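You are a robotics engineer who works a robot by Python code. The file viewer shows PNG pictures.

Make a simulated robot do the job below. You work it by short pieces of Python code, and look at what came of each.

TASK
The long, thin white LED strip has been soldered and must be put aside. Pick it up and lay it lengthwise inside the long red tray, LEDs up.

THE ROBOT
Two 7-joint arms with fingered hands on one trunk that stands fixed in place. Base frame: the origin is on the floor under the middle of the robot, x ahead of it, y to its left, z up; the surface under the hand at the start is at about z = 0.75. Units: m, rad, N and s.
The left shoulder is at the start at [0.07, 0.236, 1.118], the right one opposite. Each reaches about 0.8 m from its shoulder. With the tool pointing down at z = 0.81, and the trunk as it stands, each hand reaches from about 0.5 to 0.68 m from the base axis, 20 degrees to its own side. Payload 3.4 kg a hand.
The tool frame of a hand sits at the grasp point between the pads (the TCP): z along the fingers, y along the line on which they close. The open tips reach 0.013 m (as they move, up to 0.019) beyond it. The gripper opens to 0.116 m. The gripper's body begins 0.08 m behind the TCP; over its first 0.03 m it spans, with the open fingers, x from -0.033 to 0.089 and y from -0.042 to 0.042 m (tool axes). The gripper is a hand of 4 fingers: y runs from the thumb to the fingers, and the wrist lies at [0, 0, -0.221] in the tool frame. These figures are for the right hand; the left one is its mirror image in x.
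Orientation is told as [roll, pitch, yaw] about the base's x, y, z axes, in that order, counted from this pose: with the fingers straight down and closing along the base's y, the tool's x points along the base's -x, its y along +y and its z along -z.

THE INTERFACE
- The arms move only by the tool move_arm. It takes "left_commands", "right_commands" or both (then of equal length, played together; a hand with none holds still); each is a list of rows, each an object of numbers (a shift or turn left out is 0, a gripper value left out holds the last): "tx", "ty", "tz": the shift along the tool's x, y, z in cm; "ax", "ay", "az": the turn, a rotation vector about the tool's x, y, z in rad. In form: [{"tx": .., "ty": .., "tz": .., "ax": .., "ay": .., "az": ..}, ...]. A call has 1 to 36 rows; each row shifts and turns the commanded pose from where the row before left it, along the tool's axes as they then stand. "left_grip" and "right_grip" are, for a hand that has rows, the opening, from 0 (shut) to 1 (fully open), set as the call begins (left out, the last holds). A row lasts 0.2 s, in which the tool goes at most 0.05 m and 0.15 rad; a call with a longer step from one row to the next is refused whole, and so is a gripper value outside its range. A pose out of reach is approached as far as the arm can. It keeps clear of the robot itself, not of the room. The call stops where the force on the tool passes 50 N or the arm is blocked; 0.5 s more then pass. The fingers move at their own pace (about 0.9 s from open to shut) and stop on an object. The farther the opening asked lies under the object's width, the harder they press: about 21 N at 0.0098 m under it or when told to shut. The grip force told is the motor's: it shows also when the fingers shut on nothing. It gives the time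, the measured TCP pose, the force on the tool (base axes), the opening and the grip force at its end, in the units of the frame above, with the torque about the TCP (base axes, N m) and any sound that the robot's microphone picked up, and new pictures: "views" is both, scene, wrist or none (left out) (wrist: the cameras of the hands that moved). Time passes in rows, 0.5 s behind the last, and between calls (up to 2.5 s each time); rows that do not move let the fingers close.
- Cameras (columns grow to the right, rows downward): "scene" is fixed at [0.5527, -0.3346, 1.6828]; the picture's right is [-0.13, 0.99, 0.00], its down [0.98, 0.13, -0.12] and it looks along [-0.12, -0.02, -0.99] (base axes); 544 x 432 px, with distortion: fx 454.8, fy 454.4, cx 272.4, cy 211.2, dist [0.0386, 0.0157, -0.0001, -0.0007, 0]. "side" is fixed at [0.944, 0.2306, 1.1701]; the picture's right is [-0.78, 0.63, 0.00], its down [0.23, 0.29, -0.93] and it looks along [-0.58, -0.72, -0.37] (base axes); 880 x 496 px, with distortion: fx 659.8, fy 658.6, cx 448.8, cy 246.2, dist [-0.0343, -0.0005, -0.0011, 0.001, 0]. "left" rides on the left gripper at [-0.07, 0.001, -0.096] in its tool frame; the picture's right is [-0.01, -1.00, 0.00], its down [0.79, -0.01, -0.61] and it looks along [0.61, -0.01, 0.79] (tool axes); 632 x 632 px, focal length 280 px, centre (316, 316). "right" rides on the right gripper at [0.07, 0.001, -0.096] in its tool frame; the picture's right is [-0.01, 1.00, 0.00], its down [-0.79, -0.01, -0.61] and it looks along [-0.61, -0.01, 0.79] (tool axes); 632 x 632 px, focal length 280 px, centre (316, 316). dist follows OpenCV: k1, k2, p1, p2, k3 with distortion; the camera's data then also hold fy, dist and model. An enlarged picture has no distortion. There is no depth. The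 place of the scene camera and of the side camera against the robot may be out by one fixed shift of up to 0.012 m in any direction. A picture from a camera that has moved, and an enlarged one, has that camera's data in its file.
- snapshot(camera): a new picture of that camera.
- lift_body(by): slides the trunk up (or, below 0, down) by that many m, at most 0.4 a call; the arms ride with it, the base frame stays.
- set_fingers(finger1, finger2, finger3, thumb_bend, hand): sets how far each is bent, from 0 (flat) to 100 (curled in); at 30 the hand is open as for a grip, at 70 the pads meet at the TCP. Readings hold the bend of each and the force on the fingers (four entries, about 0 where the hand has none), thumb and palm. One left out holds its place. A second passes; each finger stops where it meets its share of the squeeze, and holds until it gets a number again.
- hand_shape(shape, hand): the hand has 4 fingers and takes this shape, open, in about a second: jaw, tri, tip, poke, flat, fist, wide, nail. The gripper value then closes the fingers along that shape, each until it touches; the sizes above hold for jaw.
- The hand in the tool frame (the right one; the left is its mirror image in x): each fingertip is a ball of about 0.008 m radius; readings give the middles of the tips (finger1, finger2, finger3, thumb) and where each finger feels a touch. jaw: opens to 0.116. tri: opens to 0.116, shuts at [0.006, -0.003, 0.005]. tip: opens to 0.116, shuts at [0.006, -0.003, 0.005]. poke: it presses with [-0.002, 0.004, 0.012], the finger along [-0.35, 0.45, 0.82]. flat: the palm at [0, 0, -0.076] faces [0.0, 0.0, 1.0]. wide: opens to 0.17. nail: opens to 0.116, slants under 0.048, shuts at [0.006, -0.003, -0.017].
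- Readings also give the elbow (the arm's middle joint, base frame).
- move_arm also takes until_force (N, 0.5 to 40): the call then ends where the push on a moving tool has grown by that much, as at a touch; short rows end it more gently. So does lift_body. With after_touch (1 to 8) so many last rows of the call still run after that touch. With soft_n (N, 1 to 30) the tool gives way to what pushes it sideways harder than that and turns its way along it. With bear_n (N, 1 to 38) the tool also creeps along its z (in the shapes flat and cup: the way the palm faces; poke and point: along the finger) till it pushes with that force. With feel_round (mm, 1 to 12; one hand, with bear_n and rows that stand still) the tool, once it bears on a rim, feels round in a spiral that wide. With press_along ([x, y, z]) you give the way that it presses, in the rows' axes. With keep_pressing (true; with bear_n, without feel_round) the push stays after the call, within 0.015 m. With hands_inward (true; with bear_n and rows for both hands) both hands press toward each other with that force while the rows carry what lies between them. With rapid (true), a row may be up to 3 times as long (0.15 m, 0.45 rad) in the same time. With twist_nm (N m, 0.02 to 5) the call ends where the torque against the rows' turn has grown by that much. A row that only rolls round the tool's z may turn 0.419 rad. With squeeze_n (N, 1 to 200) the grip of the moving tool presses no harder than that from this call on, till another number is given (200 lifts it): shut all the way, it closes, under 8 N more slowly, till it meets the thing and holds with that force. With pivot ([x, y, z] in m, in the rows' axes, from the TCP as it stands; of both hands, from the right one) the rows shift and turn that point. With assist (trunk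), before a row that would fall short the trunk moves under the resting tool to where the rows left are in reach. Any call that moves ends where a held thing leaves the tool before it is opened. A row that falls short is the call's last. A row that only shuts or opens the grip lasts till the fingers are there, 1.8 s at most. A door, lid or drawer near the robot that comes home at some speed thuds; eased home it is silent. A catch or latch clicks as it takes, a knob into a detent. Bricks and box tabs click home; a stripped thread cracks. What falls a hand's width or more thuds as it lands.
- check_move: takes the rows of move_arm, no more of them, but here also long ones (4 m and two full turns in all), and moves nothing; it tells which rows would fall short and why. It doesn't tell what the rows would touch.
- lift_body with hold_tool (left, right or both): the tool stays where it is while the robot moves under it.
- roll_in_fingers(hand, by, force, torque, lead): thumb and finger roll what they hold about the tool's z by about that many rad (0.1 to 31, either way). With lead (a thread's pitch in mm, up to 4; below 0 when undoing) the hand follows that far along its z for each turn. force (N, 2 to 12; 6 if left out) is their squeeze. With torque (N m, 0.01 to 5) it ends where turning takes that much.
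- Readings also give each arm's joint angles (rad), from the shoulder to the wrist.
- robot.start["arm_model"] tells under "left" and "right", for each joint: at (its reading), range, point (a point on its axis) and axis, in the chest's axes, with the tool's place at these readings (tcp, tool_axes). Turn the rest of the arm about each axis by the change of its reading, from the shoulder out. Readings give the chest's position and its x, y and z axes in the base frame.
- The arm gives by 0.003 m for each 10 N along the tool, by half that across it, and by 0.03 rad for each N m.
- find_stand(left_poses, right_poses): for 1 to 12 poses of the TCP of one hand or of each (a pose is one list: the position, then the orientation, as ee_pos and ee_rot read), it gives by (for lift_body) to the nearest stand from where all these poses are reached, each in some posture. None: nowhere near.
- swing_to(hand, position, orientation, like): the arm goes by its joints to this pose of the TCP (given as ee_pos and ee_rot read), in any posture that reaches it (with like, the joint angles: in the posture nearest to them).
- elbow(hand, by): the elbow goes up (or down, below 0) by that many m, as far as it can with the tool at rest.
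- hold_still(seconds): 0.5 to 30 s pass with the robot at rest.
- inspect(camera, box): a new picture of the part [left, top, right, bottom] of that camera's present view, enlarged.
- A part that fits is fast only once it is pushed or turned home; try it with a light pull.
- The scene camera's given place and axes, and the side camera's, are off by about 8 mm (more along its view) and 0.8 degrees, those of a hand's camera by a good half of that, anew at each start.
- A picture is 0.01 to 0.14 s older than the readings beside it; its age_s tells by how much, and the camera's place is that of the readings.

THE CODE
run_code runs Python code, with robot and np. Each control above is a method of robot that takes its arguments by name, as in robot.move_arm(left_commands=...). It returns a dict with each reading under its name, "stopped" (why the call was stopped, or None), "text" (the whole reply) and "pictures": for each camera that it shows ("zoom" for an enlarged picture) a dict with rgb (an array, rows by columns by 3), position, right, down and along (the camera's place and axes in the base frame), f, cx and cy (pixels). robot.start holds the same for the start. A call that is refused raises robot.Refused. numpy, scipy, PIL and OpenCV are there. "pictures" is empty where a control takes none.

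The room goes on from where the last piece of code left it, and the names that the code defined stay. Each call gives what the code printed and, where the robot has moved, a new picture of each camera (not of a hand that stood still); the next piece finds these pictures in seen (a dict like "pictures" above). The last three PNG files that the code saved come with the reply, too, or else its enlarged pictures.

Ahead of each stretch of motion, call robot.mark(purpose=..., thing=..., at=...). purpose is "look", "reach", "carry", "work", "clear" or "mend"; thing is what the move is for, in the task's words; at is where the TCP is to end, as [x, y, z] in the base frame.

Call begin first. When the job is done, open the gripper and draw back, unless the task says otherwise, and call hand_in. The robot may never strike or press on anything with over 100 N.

Request:
begin()

```text
The code runs in /workdir/runs/start0.
time_s: 0.0
left_ee_pos: [0.4037, -0.0809, 1.0014]
left_ee_rot: [0.001, 0.001, 0.002]
left_contact_force: [0.1, 1.0, -0.8]
left_ft_torque: [0.02, -0.01, 0.02]
left_gripper_width: 0.1159
left_grip_force: 0.0
left_shape: jaw
left_bend: [30.0, 30.0, 30.0, 30.0]
left_finger forces: [0.0, 0.0, 0.1, 0.0, 0.1, 0.1]
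left_fingertips: [[-0.019, 0.0667, 0.0052], [0.0191, 0.0669, 0.0053], [0.0189, -0.0658, 0.0049], [-0.0194, -0.0657, 0.0052]]
left_joint angles: [1.539, -0.028, -1.21, 1.457, -1.648, 1.927, -0.103]
left_elbow: [0.3433, 0.201, 1.1178]
right_ee_pos: [0.3682, -0.4549, 1.018]
right_ee_rot: [0.0, -0.001, 0.0]
right_contact_force: [1.0, -0.7, 1.0]
right_ft_torque: [-0.01, 0.02, 0.01]
right_gripper_width: 0.1157
right_grip_force: 0.1
right_shape: jaw
right_bend: [30.0, 30.0, 30.0, 30.0]
right_finger forces: [0.1, 0.1, 0.1, 0.1, 0.0, 0.0]
right_fingertips: [[0.0191, 0.0658, 0.0045], [-0.0192, 0.066, 0.0046], [-0.0191, -0.0653, 0.005], [0.0188, -0.0663, 0.0052]]
right_joint angles: [-0.07, 1.511, 0.497, 1.883, -1.496, 1.995, 1.881]
right_elbow: [0.0933, -0.5085, 1.1112]
trunk travel left (down, up): [-0.625, 0.315]
chest position: [0.0031, -0.0021, 1.1173]
chest axes: [[1.0, 0.0, -0.0023], [0.0, 1.0, 0.002], [0.0023, -0.002, 1.0]]
at 0 s; pictures: scene, right, left, side
```

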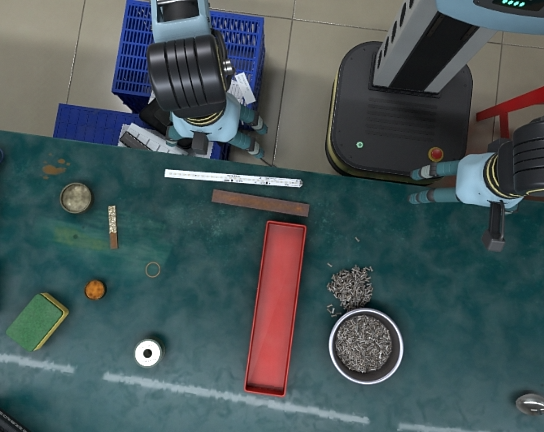

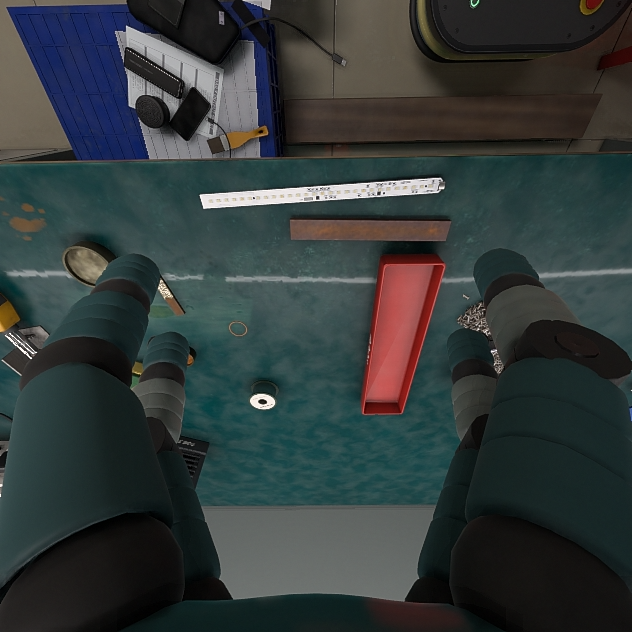

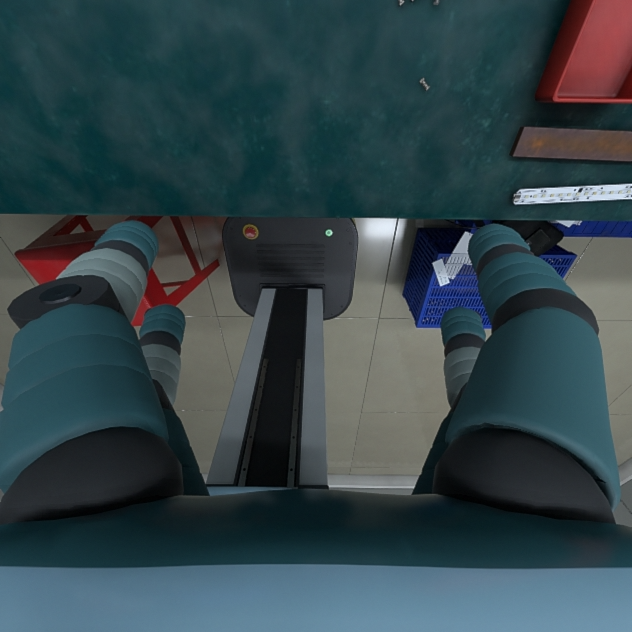

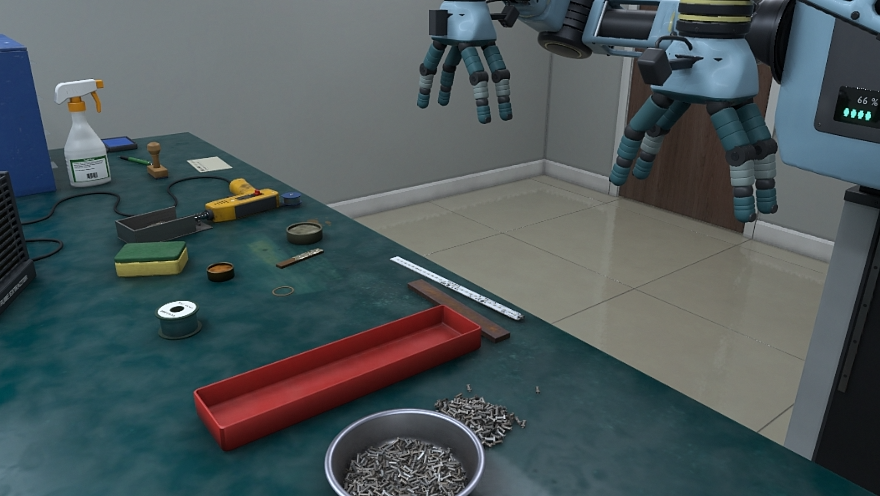

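```python
import json
print(robot.start.keys())
for k,v in robot.start['pictures'].items():
    print(k, {a:(b if a!='rgb' else b.shape) for a,b in v.items()})
print(json.dumps(robot.start['arm_model'], default=lambda o:o.tolist()))
from PIL import Image
z1=robot.inspect(camera='right', box=[190,140,460,260])
z2=robot.inspect(camera='scene', box=[155,150,325,240])
z3=robot.inspect(camera='side', box=[370,235,550,355])
for z in (z1,z2,z3):
    print({a:(b if a!='rgb' else b.shape) for a,b in z['pictures']['zoom'].items()})
```

```text
dict_keys(['stopped', 'text', 'time_s', 'left_ee_pos', 'left_ee_rot', 'left_contact_force', 'left_ft_torque', 'left_gripper_width', 'left_grip_force', 'left_shape', 'left_bend', 'left_finger forces', 'left_fingertips', 'left_joint angles', 'left_elbow', 'right_ee_pos', 'right_ee_rot', 'right_contact_force', 'right_ft_torque', 'right_gripper_width', 'right_grip_force', 'right_shape', 'right_bend', 'right_finger forces', 'right_fingertips', 'right_joint angles', 'right_elbow', 'trunk travel left (down, up)', 'chest position', 'chest axes', 'pictures', 'arm_model'])
scene {'position': array([ 0.5527, -0.3346,  1.6828]), 'right': array([-0.1322,  0.9912,  0.    ]), 'down': array([ 0.9842,  0.1312, -0.1186]), 'along': array([-0.1175, -0.0157, -0.9929]), 'f': 454.8, 'cx': 272.4, 'cy': 211.2, 'fy': 454.4, 'dist': array([ 0.0386,  0.0157, -0.0001, -0.0007,  0.    ]), 'model': 'radial', 'age_s': 0.095, 'rgb': (432, 544, 3)}
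right {'position': array([ 0.3   , -0.4546,  1.1136]), 'right': array([6.8e-03, 1.0e+00, 5.0e-04]), 'down': array([ 0.7955, -0.0057,  0.606 ]), 'along': array([ 0.606 , -0.0038, -0.7955]), 'f': 279.8, 'cx': 316.0, 'cy': 316.0, 'age_s': 0.03, 'rgb': (632, 632, 3)}
left {'position': array([ 0.4734, -0.0803,  1.0978]), 'right': array([ 0.0105, -0.9999, -0.0016]), 'down': array([-0.7935, -0.0093,  0.6084]), 'along': array([-0.6084, -0.0051, -0.7936]), 'f': 279.8, 'cx': 316.0, 'cy': 316.0, 'age_s': 0.034, 'rgb': (632, 632, 3)}
side {'position': array([0.944 , 0.2306, 1.1701]), 'right': array([-0.7803,  0.6254,  0.    ]), 'down': array([ 0.2342,  0.2923, -0.9272]), 'along': array([-0.5798, -0.7235, -0.3745]), 'f': 659.8, 'cx': 448.8, 'cy': 246.2, 'fy': 658.6, 'dist': array([-0.0343, -0.0005, -0.0011,  0.001 ,  0.    ]), 'model': 'radial', 'age_s': 0.078, 'rgb': (496, 880, 3)}
{"left": {"at": [1.53955, -0.02862, -1.20882, 1.457, -1.64742, 1.92702, -0.1035], "range": [[-1.15192, 2.96706], [-0.40143, 2.56563], [-2.56563, 2.56563], [0.03491, 2.51327], [-2.86234, 2.86234], [-2.00713, 2.00713], [-3.00197, 3.00197]], "point": [[0.0674, 0.1714, -0.0001], [0.0674, 0.2383, -0.0002], [0.1494, 0.2359, -0.0026], [0.3402, 0.2037, 0.0021], [0.3782, 0.1154, 0.0342], [0.3982, -0.0768, 0.1066], [0.3983, -0.0769, 0.0516]], "axis": [[0.0, -1.0, 0.002], [0.029, 0.002, 0.9996], [-0.9992, 0.0287, 0.0289], [-0.0373, -0.3558, -0.9338], [-0.0971, 0.9313, -0.351], [0.9945, 0.1046, 0.0025], [-0.0028, 0.0022, 1.0]], "slides": [false, false, false, false, false, false, false], "tcp": [0.3988, -0.0773, -0.1148], "tool_axes": [[-1.0, -0.0013, -0.0028], [-0.0013, 1.0, -0.0022], [0.0028, -0.0022, -1.0]]}, "right": {"at": [-0.06912, 1.51076, 0.49724, 1.88269, -1.49522, 1.99526, 1.88077], "range": [[-1.15192, 2.96706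], [-0.40143, 2.56563], [-2.56563, 2.56563], [0.03491, 2.51327], [-2.86234, 2.86234], [-2.00713, 2.00713], [-3.00197, 3.00197]], "point": [[0.0674, -0.167, 0.0006], [0.0674, -0.2339, 0.0007], [0.0671, -0.3158, -0.004], [0.0924, -0.5077, -0.0032], [0.1844, -0.508, 0.0391], [0.3631, -0.4503, 0.1246], [0.3633, -0.4504, 0.0696]], "axis": [[0.0, -1.0, 0.002], [-0.9978, 0.0001, 0.0667], [-0.004, -0.9983, -0.058], [-0.4174, -0.051, 0.9073], [0.8661, 0.2798, 0.4142], [-0.3058, 0.9521, -0.0039], [0.0036, -0.0029, -1.0]], "slides": [false, false, false, false, false, false, false], "tcp": [0.3639, -0.4509, -0.0968], "tool_axes": [[-1.0, -0.0007, -0.0036], [-0.0007, 1.0, -0.0029], [0.0036, -0.0029, -1.0]]}}
{'position': array([ 0.3   , -0.4546,  1.1136]), 'right': array([6.8e-03, 1.0e+00, 5.0e-04]), 'down': array([ 0.7955, -0.0057,  0.606 ]), 'along': array([ 0.606 , -0.0038, -0.7955]), 'f': 655.0, 'cx': 294.9, 'cy': 587.5, 'age_s': 0.03, 'rgb': (632, 632, 3)}
{'position': array([ 0.5527, -0.3346,  1.6828]), 'right': array([-0.1322,  0.9912,  0.    ]), 'down': array([ 0.9842,  0.1312, -0.1186]), 'along': array([-0.1175, -0.0157, -0.9929]), 'f': 1458.6, 'cx': 375.2, 'cy': 269.4, 'age_s': 0.095, 'rgb': (435, 544, 3)}
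{'position': array([0.944 , 0.2306, 1.1701]), 'right': array([-0.7803,  0.6254,  0.    ]), 'down': array([ 0.2342,  0.2923, -0.9272]), 'along': array([-0.5798, -0.7235, -0.3745]), 'f': 2724.0, 'cx': 393.7, 'cy': 46.3, 'age_s': 0.078, 'rgb': (497, 880, 3)}
at 0 s; pictures: 002_zoom.png, 003_zoom.png, 004_zoom.png
```

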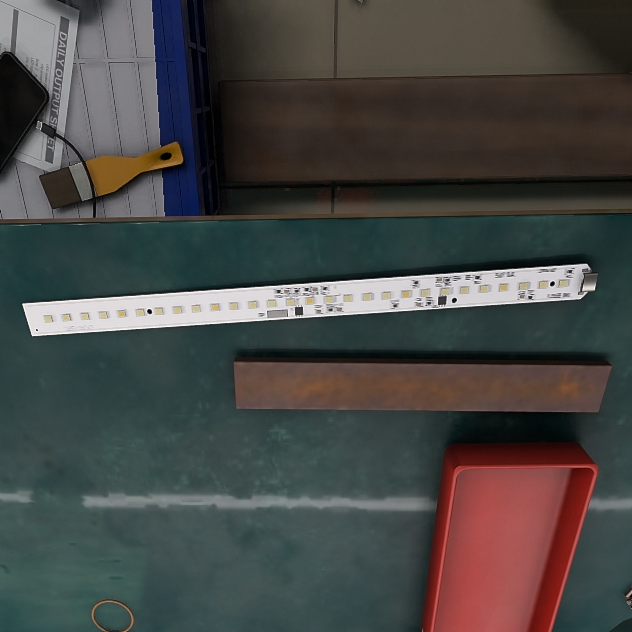

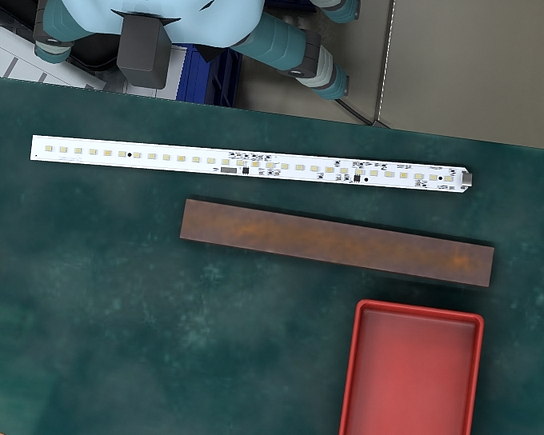

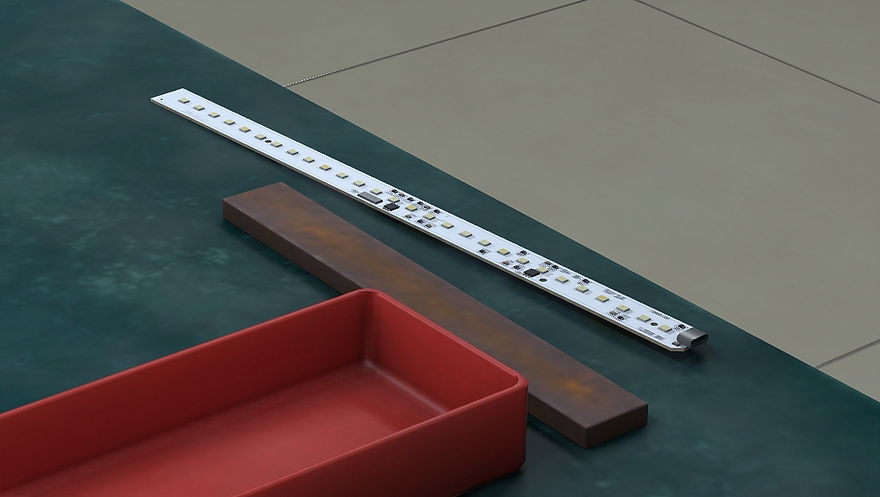

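```python
Z={}
def zoom(name,cam,box):
    r=robot.inspect(camera=cam, box=box)
    Z[name]=r['pictures']['zoom']
    return Z[name]
Z['r0']=z1['pictures']['zoom'];Z['s0']=z2['pictures']['zoom'];Z['d0']=z3['pictures']['zoom']
zoom('d1','side',[470,285,540,335])
zoom('d2','side',[380,245,450,295])
zoom('l1','left',[500,110,632,242])
```

```text
at 0 s; pictures: 005_zoom.png, 006_zoom.png, 007_zoom.png
```

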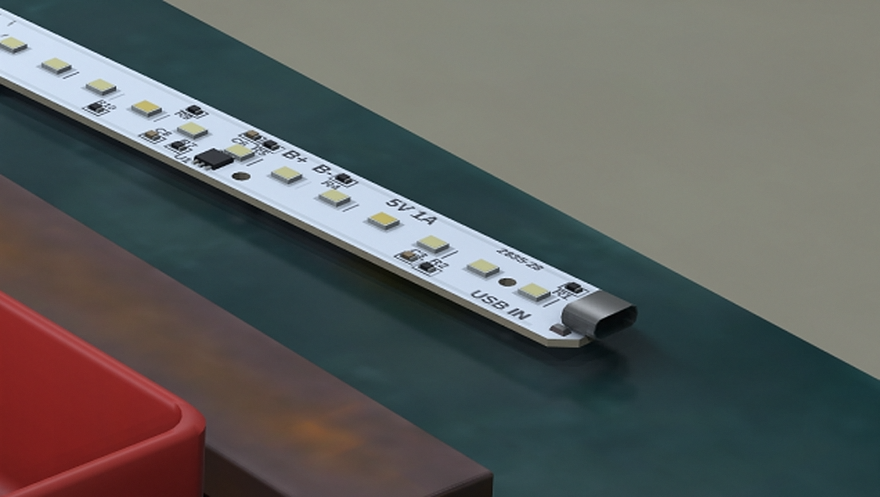

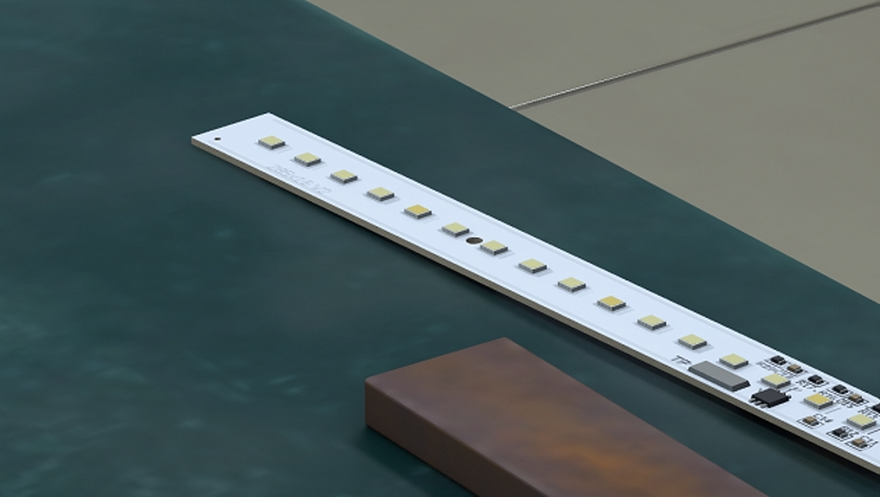

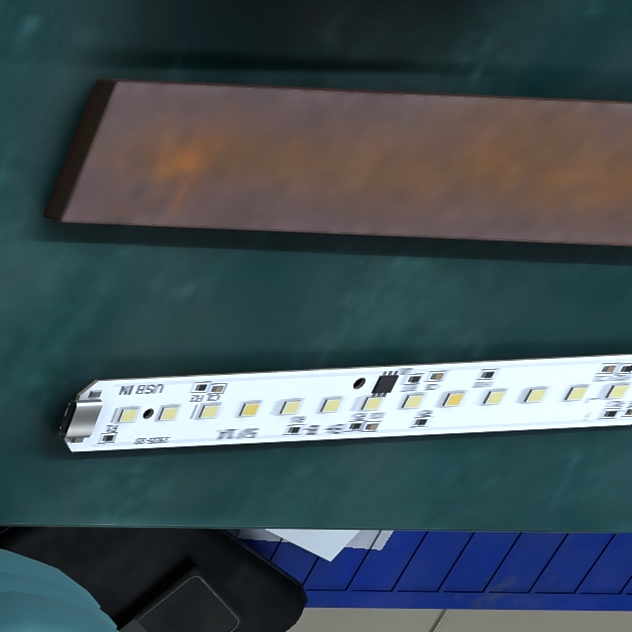

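```python
zoom('d3','side',[180,290,500,460])
zoom('s1','scene',[170,210,400,405])
zoom('r1','right',[315,240,495,420])
```

```text
at 0 s; pictures: 008_zoom.png, 009_zoom.png, 010_zoom.png
```

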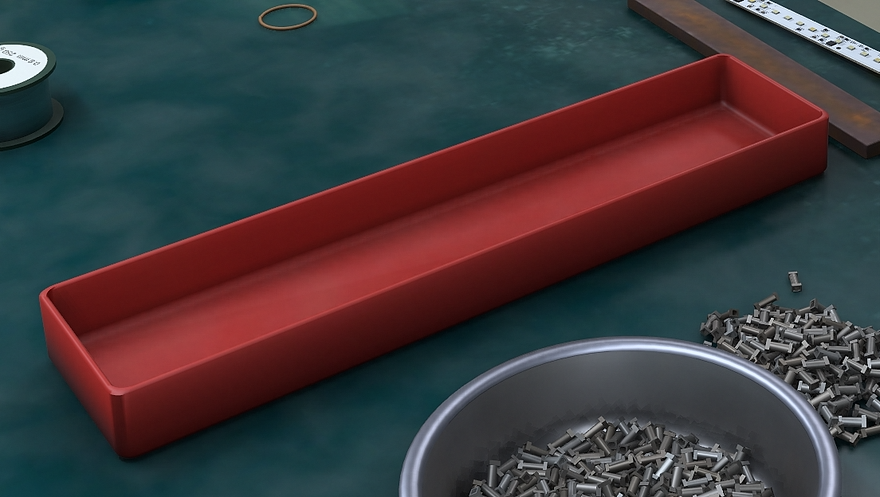

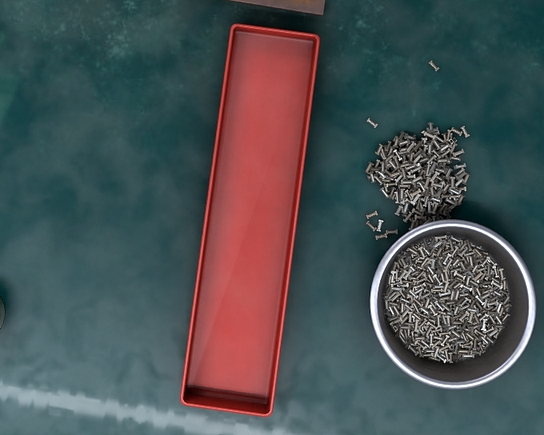

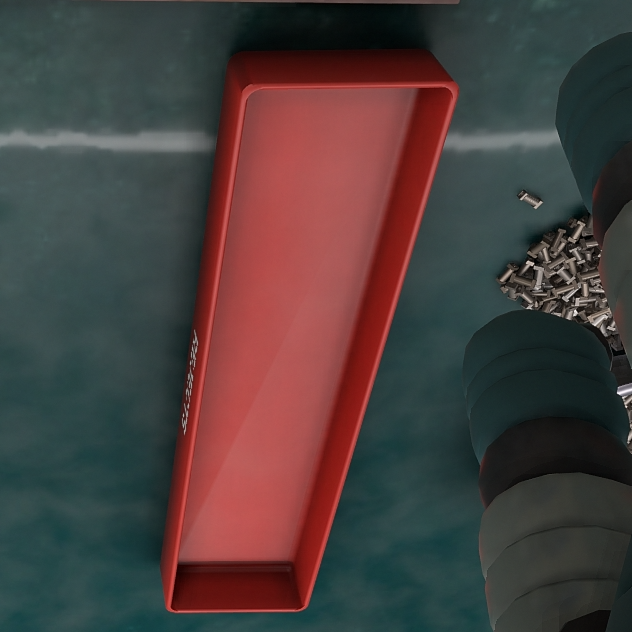

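```python
def ray(P,u,v):
    d=P['right']*(u-P['cx'])/P['f']+P['down']*(v-P['cy'])/P['f']+P['along']
    return np.array(P['position']),d/np.linalg.norm(d)
def proj(P,X):
    d=np.array(X)-P['position']
    z=d@P['along']
    return np.array([P['cx']+P['f']*(d@P['right'])/z,P['cy']+P['f']*(d@P['down'])/z])
def tri(obs):
    A=np.zeros((3,3));b=np.zeros(3)
    for n,(u,v) in obs.items():
        o,d=ray(Z[n],u,v);M=np.eye(3)-np.outer(d,d);A+=M;b+=M@o
    X=np.linalg.solve(A,b)
    res=[]
    for n,(u,v) in obs.items():
        o,d=ray(Z[n],u,v);res.append(round(1000*np.linalg.norm(np.cross(X-o,d)),1))
    return X,res
def onz(n,u,v,z):
    o,d=ray(Z[n],u,v);return o+d*(z-o[2])/d[2]
OBS={'A':{'r0':(552,283.5),'s0':(440.5,178.5),'d1':(507,282),'l1':(148,413)},
'B':{'r0':(454,300),'s0':(366.5,179.5),'d1':(241,176),'l1':(359,383)},
'C':{'r0':(149.5,311.5),'s0':(129.5,155),'d2':(474,240.5)},
'D':{'r0':(37,330),'s0':(36,155.5),'d2':(217,139)},
'c1':{'r0':(22.5,304),'s0':(33,135.5),'d2':(269,113)},
'c2':{'r0':(32.5,335.5),'s0':(30.5,159.5),'d2':(191.5,137)},
'bar1':{'r0':(234,362),'s0':(187,199.5),'d2':(505,337)},
'bar2':{'r0':(236,408),'s0':(180,237.5),'d2':(366,379)},
'bar3':{'r0':(612,365.5),'s0':(493.5,247.5),'d0':(647.5,403.5),'l1':(62,221)},
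'bar4':{'r0':(598,411.5),'s0':(489,286.5),'d0':(585.5,429),'l1':(117,81)},
't1':{'r1':(245,87),'s1':(233,26),'d3':(723,54)},
't2':{'r1':(457,85),'s1':(318,36),'d3':(827,113)},
't3':{'r1':(306,610),'s1':(270,414),'d3':(117,393)},
't4':{'r1':(168,610),'s1':(182,403),'d3':(42,292)},
'screw':{'r1':(530,199),'s1':(372,123),'d3':(795,282)},
}
for k,o in OBS.items():
    X,res=tri(o);print(k,X.round(4),res)
```

```text
A [ 0.3844 -0.3237  0.7579] [np.float64(5.2), np.float64(9.7), np.float64(6.0), np.float64(6.4)]
B [ 0.3914 -0.371   0.7573] [np.float64(5.0), np.float64(10.0), np.float64(5.1), np.float64(6.4)]
C [ 0.3927 -0.5253  0.754 ] [np.float64(5.7), np.float64(8.9), np.float64(4.6)]
D [ 0.401  -0.5852  0.7543] [np.float64(6.4), np.float64(8.8), np.float64(4.2)]
c1 [ 0.388  -0.5893  0.7542] [np.float64(6.6), np.float64(8.8), np.float64(4.1)]
c2 [ 0.4039 -0.5882  0.7544] [np.float64(6.4), np.float64(8.7), np.float64(4.1)]
bar1 [ 0.4176 -0.483   0.7594] [np.float64(5.1), np.float64(8.7), np.float64(4.9)]
bar2 [ 0.4428 -0.4835  0.7599] [np.float64(5.0), np.float64(8.5), np.float64(4.7)]
bar3 [ 0.425  -0.2837  0.7608] [np.float64(5.0), np.float64(9.1), np.float64(6.4), np.float64(6.1)]
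bar4 [ 0.4506 -0.2837  0.7611] [np.float64(4.8), np.float64(9.5), np.float64(6.3), np.float64(6.1)]
t1 [ 0.4714 -0.3624  0.7809] [np.float64(3.1), np.float64(7.7), np.float64(6.2)]
t2 [ 0.4709 -0.2859  0.7826] [np.float64(2.3), np.float64(7.3), np.float64(7.8)]
t3 [ 0.7937 -0.2844  0.7886] [np.float64(1.8), np.float64(5.5), np.float64(4.3)]
t4 [ 0.794  -0.3606  0.7878] [np.float64(3.8), np.float64(6.0), np.float64(3.1)]
screw [ 0.54   -0.2258  0.7555] [np.float64(2.2), np.float64(6.9), np.float64(7.9)]
at 0 s; pictures: none, as the robot has not moved
```

```python
from scipy.optimize import least_squares
from scipy.spatial.transform import Rotation as Rot
CAM={'r':'right','s':'scene','d':'side','l':'left'}
SIG={'r':(0.003,0.005),'l':(0.003,0.005),'s':(0.007,0.009),'d':(0.007,0.009)}
def adj(P,c):
    # c: shift and rotation in camera axes
    R=np.array([P['right'],P['down'],P['along']]).T
    u,_,vt=np.linalg.svd(R);R=u@vt
    R2=R@Rot.from_rotvec(c[3:]).as_matrix()
    Q=dict(P);Q['position']=P['position']+R@c[:3];Q['right'],Q['down'],Q['along']=R2.T
    return Q
def bundle(OBS,extra=None,pix=1.0):
    keys=list(OBS);cams='rlsd'
    x0=np.concatenate([np.zeros(24)]+[tri(OBS[k])[0] for k in keys])
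    def f(x):
        r=[]
        C={c:x[6*i:6*i+6] for i,c in enumerate(cams)}
        for c in cams:
            r+=list(C[c][:3]/SIG[c][0])+list(C[c][3:]/SIG[c][1])
        A={n:adj(Z[n],C[n[0]]) for n in set(n for o in OBS.values() for n in o)}
        X={k:x[24+3*i:27+3*i] for i,k in enumerate(keys)}
        for k in keys:
            s=pix*(3 if k[0]=='t' or k=='screw' else 1.5 if k.startswith('bar') else 1)
            for n,uv in OBS[k].items():
                r+=list((proj(A[n],X[k])-uv)/s)
        if extra: r+=extra(X)
        return np.array(r)
    s=least_squares(f,x0,x_scale=0.01)
    C={c:s.x[6*i:6*i+6] for i,c in enumerate(cams)}
    X={k:s.x[24+3*i:27+3*i] for i,k in enumerate(keys)}
    cov=np.linalg.inv(s.jac.T@s.jac)
    return C,X,s,np.sqrt(np.diag(cov))
def extra(X):
    return [(X[a][2]-X[b][2])/0.0005 for a,b in [('bar1','bar2'),('bar1','bar3'),('bar1','bar4'),('t1','t2'),('t1','t3'),('t1','t4')]]
C,X,s,sd=bundle(OBS,extra)
print(s.cost)
for c in C: print(c,C[c].round(4))
for i,k in enumerate(X): print(k,X[k].round(4),sd[24+3*i:27+3*i].round(4))
```

```text
10.964828722825528
r [ 0.0007  0.0016  0.0057  0.0002 -0.0041  0.0065]
l [ 0.0011  0.0046  0.0018 -0.0049  0.0003  0.0027]
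s [-0.0058 -0.0001 -0.0018 -0.0016 -0.0074 -0.0008]
d [ 0.0059 -0.0075 -0.0096 -0.0008 -0.0042 -0.0111]
A [ 0.3831 -0.328   0.7625] [0.0023 0.0024 0.0035]
B [ 0.3901 -0.3751  0.7618] [0.0023 0.0025 0.0035]
C [ 0.3938 -0.5288  0.7595] [0.0024 0.0031 0.0036]
D [ 0.4023 -0.5888  0.7585] [0.0025 0.0034 0.0036]
c1 [ 0.3894 -0.5928  0.7585] [0.0025 0.0035 0.0036]
c2 [ 0.4052 -0.5919  0.7586] [0.0025 0.0035 0.0036]
bar1 [ 0.4182 -0.487   0.7649] [0.0024 0.0029 0.0035]
bar2 [ 0.4432 -0.4876  0.7649] [0.0024 0.0029 0.0035]
bar3 [ 0.4233 -0.2884  0.7648] [0.0022 0.0023 0.0035]
bar4 [ 0.4487 -0.2886  0.7647] [0.0022 0.0023 0.0035]
t1 [ 0.4705 -0.3681  0.7871] [0.0024 0.0026 0.0035]
t2 [ 0.4703 -0.2919  0.7872] [0.0024 0.0025 0.0035]
t3 [ 0.7942 -0.2912  0.7872] [0.0034 0.0029 0.0035]
t4 [ 0.7944 -0.3676  0.7871] [0.0034 0.003  0.0035]
screw [ 0.539  -0.232   0.7588] [0.0026 0.0026 0.0037]
at 0 s; pictures: none, as the robot has not moved
```

```python
R0=np.diag([-1.,1,-1])
def Rof(rpy): return Rot.from_euler('xyz',rpy).as_matrix()@R0
def rows_from(p,R,poses):
    rows=[]
    for q,S in poses:
        t=R.T@(np.array(q)-p)*100; a=Rot.from_matrix(R.T@S).as_rotvec()
        rows.append(dict(tx=float(t[0]),ty=float(t[1]),tz=float(t[2]),ax=float(a[0]),ay=float(a[1]),az=float(a[2])))
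        p,R=np.array(q),S
    return rows
ZA={n:adj(Z[n],C[n[0]]) for n in Z}
def onzP(P,u,v,z):
    o,d=ray(P,u,v);return o+d*(z-o[2])/d[2]
print('edge',onzP(ZA['r0'],100,222,0.757),onzP(ZA['r0'],500,216,0.757))
print('usb end',onzP(ZA['r0'],589,266,0.763),onzP(ZA['r0'],597,280,0.766))
print('bar bottom', [ (z,proj(ZA['d2'],[X['bar2'][0],X['bar2'][1],z]).round(1)) for z in (0.757,0.756,0.755)])
print(robot.find_stand(right_poses=[[0.39,-0.455,0.765,0,0,1.624],[0.39,-0.455,0.85,0,0,1.624],[0.632,-0.33,0.85,0,0,0],[0.632,-0.33,0.765,0,0,0]]))
p=np.array(robot.start['right_ee_pos']);R=Rof(robot.start['right_ee_rot'])
rows=rows_from(p,R,[([0.39,-0.455,0.85],Rof([0,0,1.624])),([0.39,-0.455,0.765],Rof([0,0,1.624])),([0.39,-0.455,0.85],Rof([0,0,1.624])),([0.632,-0.33,0.85],Rof([0,0,0])),([0.632,-0.33,0.765],Rof([0,0,0]))])
print(robot.check_move(right_commands=rows)['text'])
```

```text
edge [ 0.35376173 -0.54686439  0.757     ] [ 0.35404415 -0.3571653   0.757     ]
usb end [ 0.37518076 -0.31191261  0.763     ] [ 0.38088536 -0.30764163  0.766     ]
bar bottom [(0.757, array([366.6, 427.4])), (0.756, array([366.7, 433.4])), (0.755, array([366.8, 439.5]))]
{'stopped': None, 'text': 'by: None', 'by': None, 'pictures': {}}
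right hand would fall short: row 5 (row 5: the arm is stretched; short by 0.012 m and 0.0 rad; the last pose is in reach with the trunk moved by -0.05 m; with assist the robot looks for a place from which the rows are in reach)
right fingertips at the last pose, as now bent (base frame): [[0.612, -0.263, 0.761], [0.65, -0.263, 0.761], [0.65, -0.395, 0.761], [0.612, -0.395, 0.761]]
at 0 s; pictures: scene, side
```

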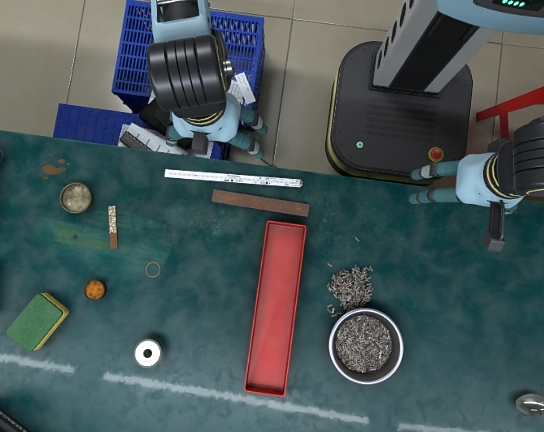

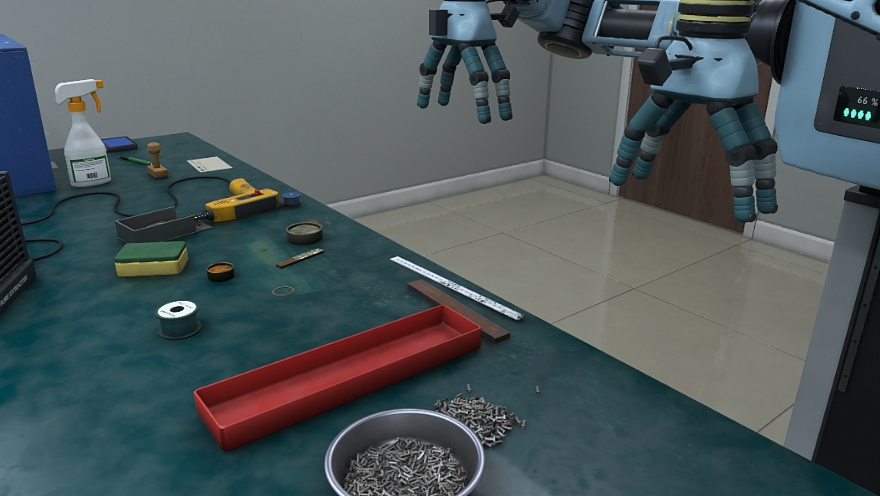

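```python
for poses in ([[0.39,-0.455,0.75,0,0,1.624]],[[0.39,-0.455,0.85,0,0,1.624]],[[0.632,-0.33,0.85,0,0,0]],[[0.632,-0.33,0.75,0,0,0]],[[0.632,-0.33,0.81,0,0,0]],[[0.632,-0.33,0.75,0,0,0],[0.39,-0.455,0.75,0,0,1.624]],
   [[0.632,-0.33,0.75,0,0,0],[0.39,-0.455,0.75,0,0,1.624],[0.632,-0.33,0.81,0,0,0],[0.39,-0.455,0.81,0,0,1.624]]):
    print(poses, robot.find_stand(right_poses=poses)['text'])
AM=robot.start['arm_model']['right']
def fk(q):
    T=np.eye(4)
    pts=[]
    for qi,at,pt,ax in zip(q,AM['at'],AM['point'],AM['axis']):
        ax=np.array(ax)/np.linalg.norm(ax);Rj=Rot.from_rotvec(ax*(qi-at)).as_matrix()
        pts.append(T[:3,:3]@pt+T[:3,3])
        J=np.eye(4);J[:3,:3]=Rj;J[:3,3]=np.array(pt)-Rj@pt
        T=T@J
    return T[:3,:3]@AM['tcp']+T[:3,3],T[:3,:3]@np.array(AM['tool_axes']).T,pts
ch=np.array(robot.start['chest position']);CA=np.array(robot.start['chest axes']).T
print(ch+CA@fk(AM['at'])[0])
sh=ch+CA@np.array(AM['point'][1]);print('shoulder',sh)
pts=fk(AM['at'])[2]
print(np.linalg.norm(pts[3]-pts[1]),np.linalg.norm(pts[5]-pts[3]))
for by in (0,-0.05,-0.1,-0.15):
    print(by,[round(np.linalg.norm(np.array([0.632,-0.33,z+0.221])-sh-[0,0,by]),3) for z in (0.745,0.765,0.81,0.85)])
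```

```text
[[0.39, -0.455, 0.75, 0, 0, 1.624]] by: 0.0
[[0.39, -0.455, 0.85, 0, 0, 1.624]] by: 0.0
[[0.632, -0.33, 0.85, 0, 0, 0]] by: None
[[0.632, -0.33, 0.75, 0, 0, 0]] by: None
[[0.632, -0.33, 0.81, 0, 0, 0]] by: None
[[0.632, -0.33, 0.75, 0, 0, 0], [0.39, -0.455, 0.75, 0, 0, 1.624]] by: None
[[0.632, -0.33, 0.75, 0, 0, 0], [0.39, -0.455, 0.75, 0, 0, 1.624], [0.632, -0.33, 0.81, 0, 0, 0], [0.39, -0.455, 0.81, 0, 0, 1.624]] by: None
[ 0.36677736 -0.4528064   1.01876123]
shoulder [ 0.07050161 -0.2360014   1.11737718]
0.27496663433951407 0.3048050032397763
0 [np.float64(0.589), np.float64(0.584), np.float64(0.576), np.float64(0.571)]
-0.05 [np.float64(0.578), np.float64(0.575), np.float64(0.57), np.float64(0.569)]
-0.1 [np.float64(0.572), np.float64(0.57), np.float64(0.569), np.float64(0.572)]
-0.15 [np.float64(0.569), np.float64(0.57), np.float64(0.573), np.float64(0.579)]
at 0 s; pictures: scene, side
```

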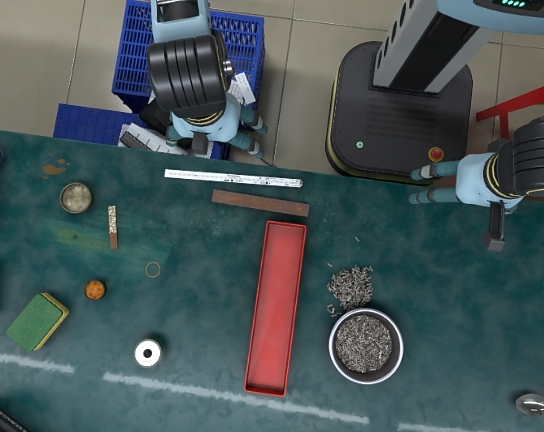

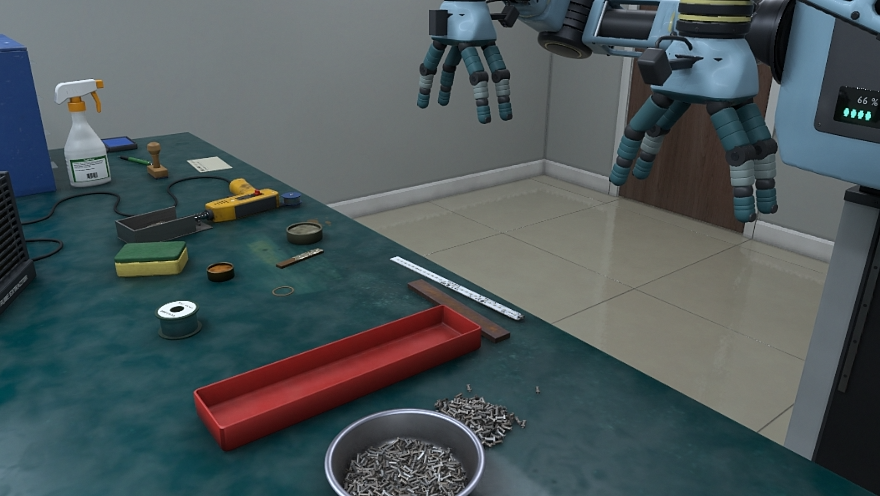

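```python
for x in (0.61,0.615,0.62,0.625):
    print(x, robot.find_stand(right_poses=[[x,-0.333,0.748,0,0,3.1416],[0.39,-0.44,0.748,0,0,1.624],[x,-0.333,0.83,0,0,3.1416],[0.39,-0.44,0.83,0,0,1.624]])['text'])
rows=rows_from(p,R,[([0.39,-0.44,0.85],Rof([0,0,1.624])),([0.39,-0.44,0.748],Rof([0,0,1.624])),([0.39,-0.44,0.83],Rof([0,0,1.624])),([0.618,-0.333,0.83],Rof([0,0,3.1416])),([0.618,-0.333,0.80],Rof([0,0,3.1416]))])
print(robot.check_move(right_commands=rows)['text'])
```

```text
0.61 by: -0.1
0.615 by: None
0.62 by: None
0.625 by: None
every row is in reach
right fingertips at the last pose, as now bent (base frame): [[0.636, -0.398, 0.796], [0.598, -0.398, 0.796], [0.598, -0.266, 0.796], [0.636, -0.266, 0.796]]
at 0 s; pictures: scene, side
```

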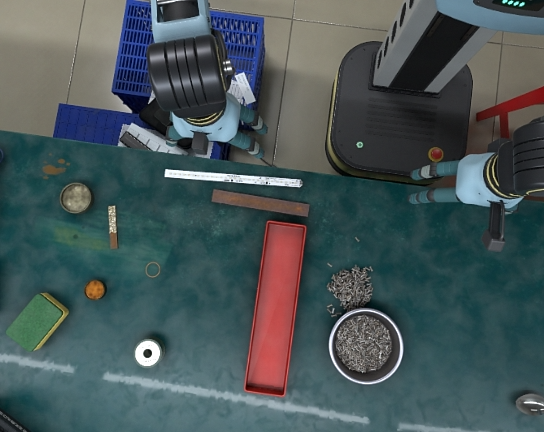

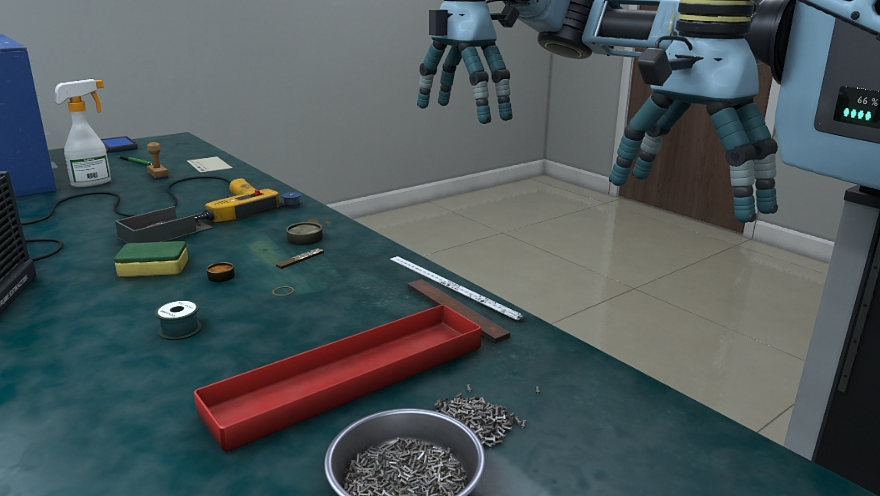

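```python
from scipy.spatial.transform import Slerp
def pose(r): return np.array(r['right_ee_pos']),Rof(r['right_ee_rot'])
def ease(s): return s*s*(3-2*s)
def line(p,R,q,S,n):
    sl=Slerp([0,1],Rot.from_matrix([R,S]))
    out=[]
    for i in range(1,n+1):
        s=i/n; s=0.6*s+0.4*ease(s)
        out.append((p+(np.array(q)-p)*s, sl(s).as_matrix()))
    return out
def show(r):
    print('\n'.join(l for l in r['text'].split('\n') if not l.startswith('left_')))
YG=np.radians(93.05)
robot.mark(purpose='reach',thing='white LED strip',at=[0.386,-0.437,0.752])
r=robot.hand_shape(shape='nail',hand='right')
r=robot.lift_body(by=-0.10)
p,R=pose(r)
rows=rows_from(p,R,line(p,R,[0.386,-0.437,0.80],Rof([0,0,YG]),14))
r=robot.move_arm(right_commands=rows,right_grip=0.22)
show(r)
```

```text
time_s: 6.6
right_ee_pos: [0.387, -0.4362, 0.8]
right_ee_rot: [0.004, -0.005, 1.62]
right_contact_force: [-0.1, 0.0, 0.5]
right_ft_torque: [0.01, -0.02, -0.01]
right_gripper_width: 0.0257
right_grip_force: 0.0
right_shape: nail
right_bend: [65.0, 65.0, 65.0, 48.0]
right_finger forces: [0.0, 0.0, 0.1, 0.0, 0.0, 0.0]
right_fingertips: [[0.0188, 0.0213, -0.017], [-0.019, 0.021, -0.0169], [-0.0197, -0.0206, -0.0169], [0.0186, -0.0209, -0.0169]]
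right_joint angles: [-0.178, 1.428, 0.269, 1.948, -1.667, 1.707, 0.29]
right_elbow: [0.0933, -0.5066, 0.986]
right joints allow a turn about the tool's z of: [2.793, -3.142]
trunk travel left (down, up): [-0.525, 0.415]
chest position: [0.0028, -0.0024, 1.0215]
chest axes: [[1.0, 0.0, -0.0023], [0.0, 1.0, 0.0019], [0.0023, -0.0019, 1.0]]
at 7 s; pictures: scene, right, left, side
```

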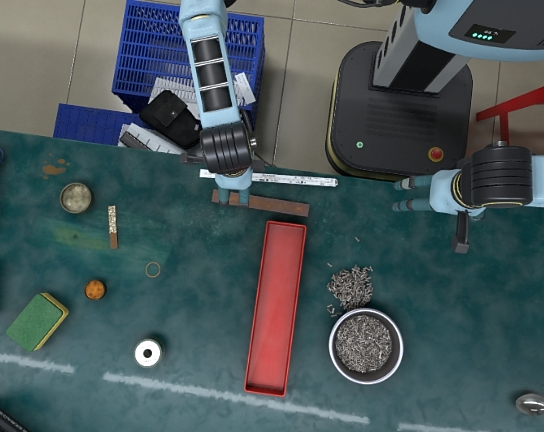

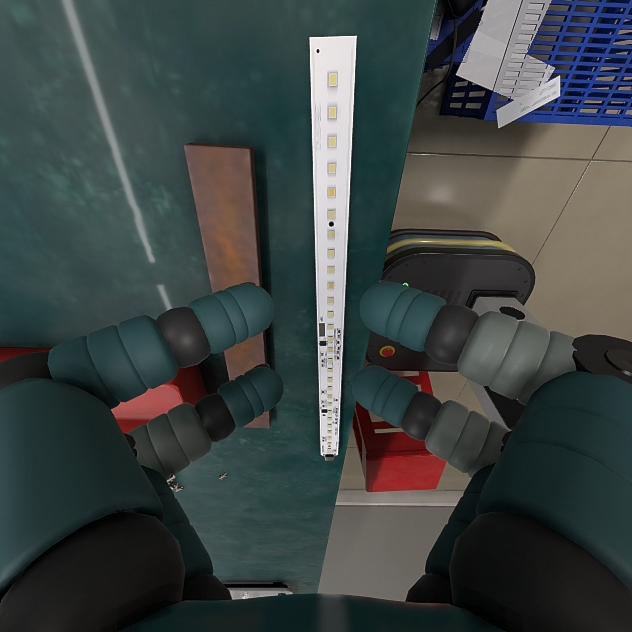

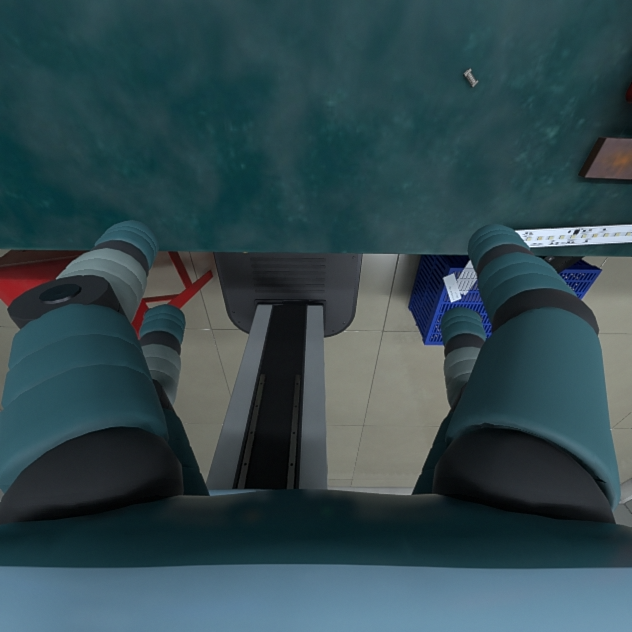

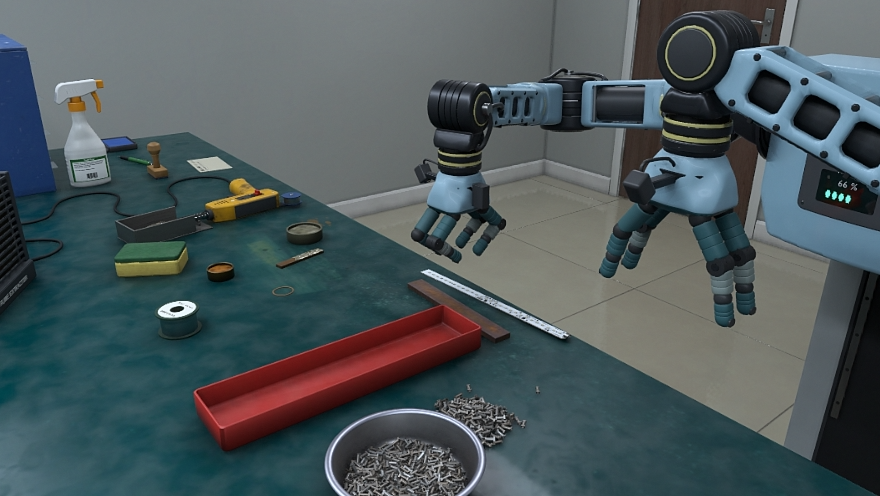

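```python
rh=r
Z['rF']=seen['right']
print({a:b for a,b in seen['right'].items() if a!='rgb'})
zoom('r2','right',[230,20,450,240])
zoom('r3','right',[230,270,430,470])
zoom('d4','side',[400,190,600,350])
```

```text
{'position': array([ 0.3895, -0.5056,  0.8952]), 'right': array([-0.9991, -0.0407,  0.0041]), 'down': array([-0.0297,  0.7919,  0.6099]), 'along': array([-0.0281,  0.6094, -0.7924]), 'f': 279.8, 'cx': 316.0, 'cy': 316.0, 'age_s': 0.035}
at 7 s; pictures: 032_zoom.png, 033_zoom.png, 034_zoom.png
```

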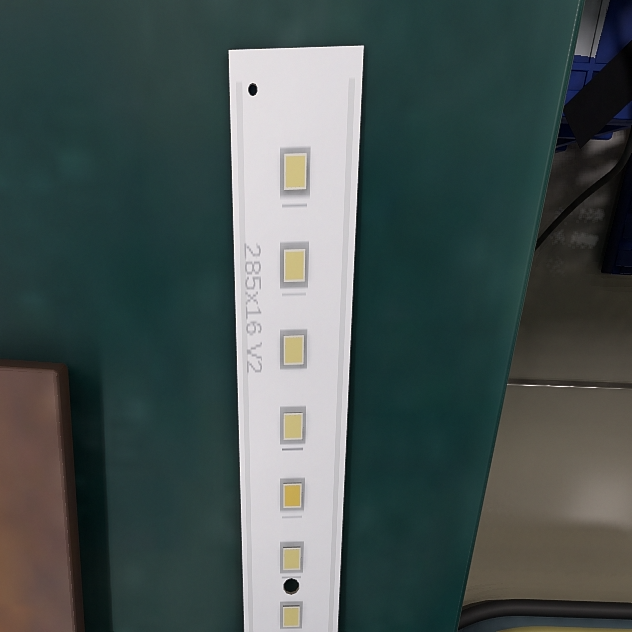

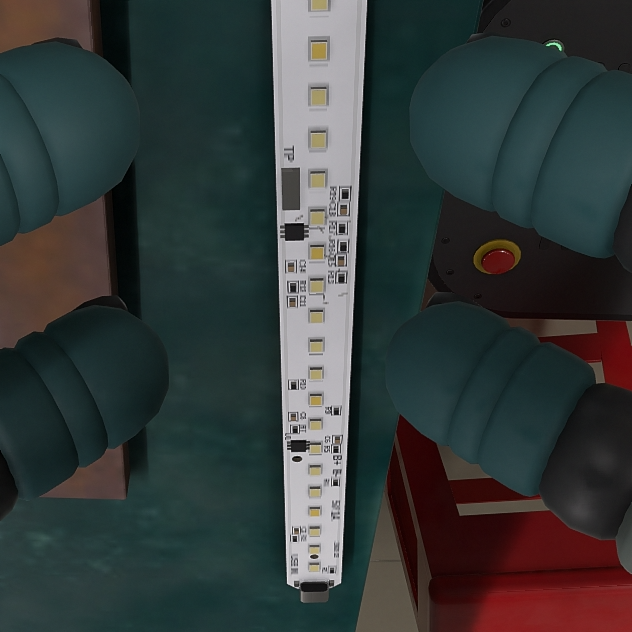

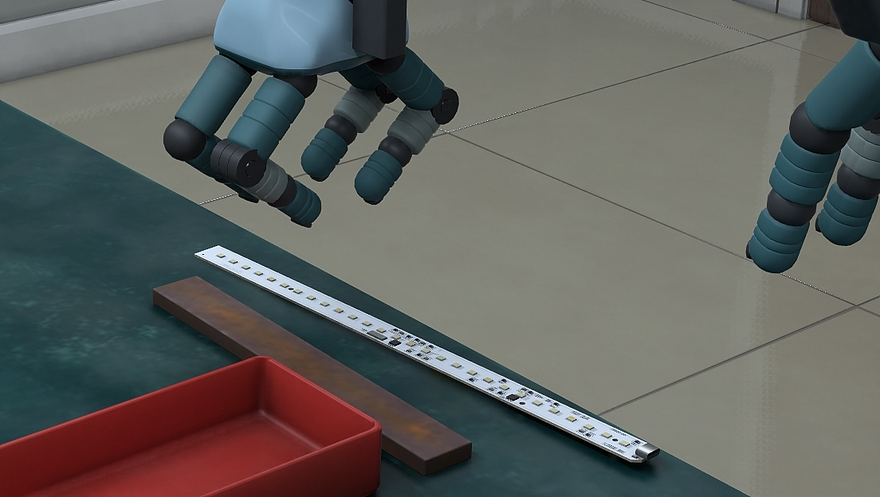

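```python
zoom('s2','scene',[185,140,355,230])
zoom('l2','left',[502,130,632,260])
zoom('d5','side',[505,300,575,350])
```

```text
at 7 s; pictures: 035_zoom.png, 036_zoom.png, 037_zoom.png
```

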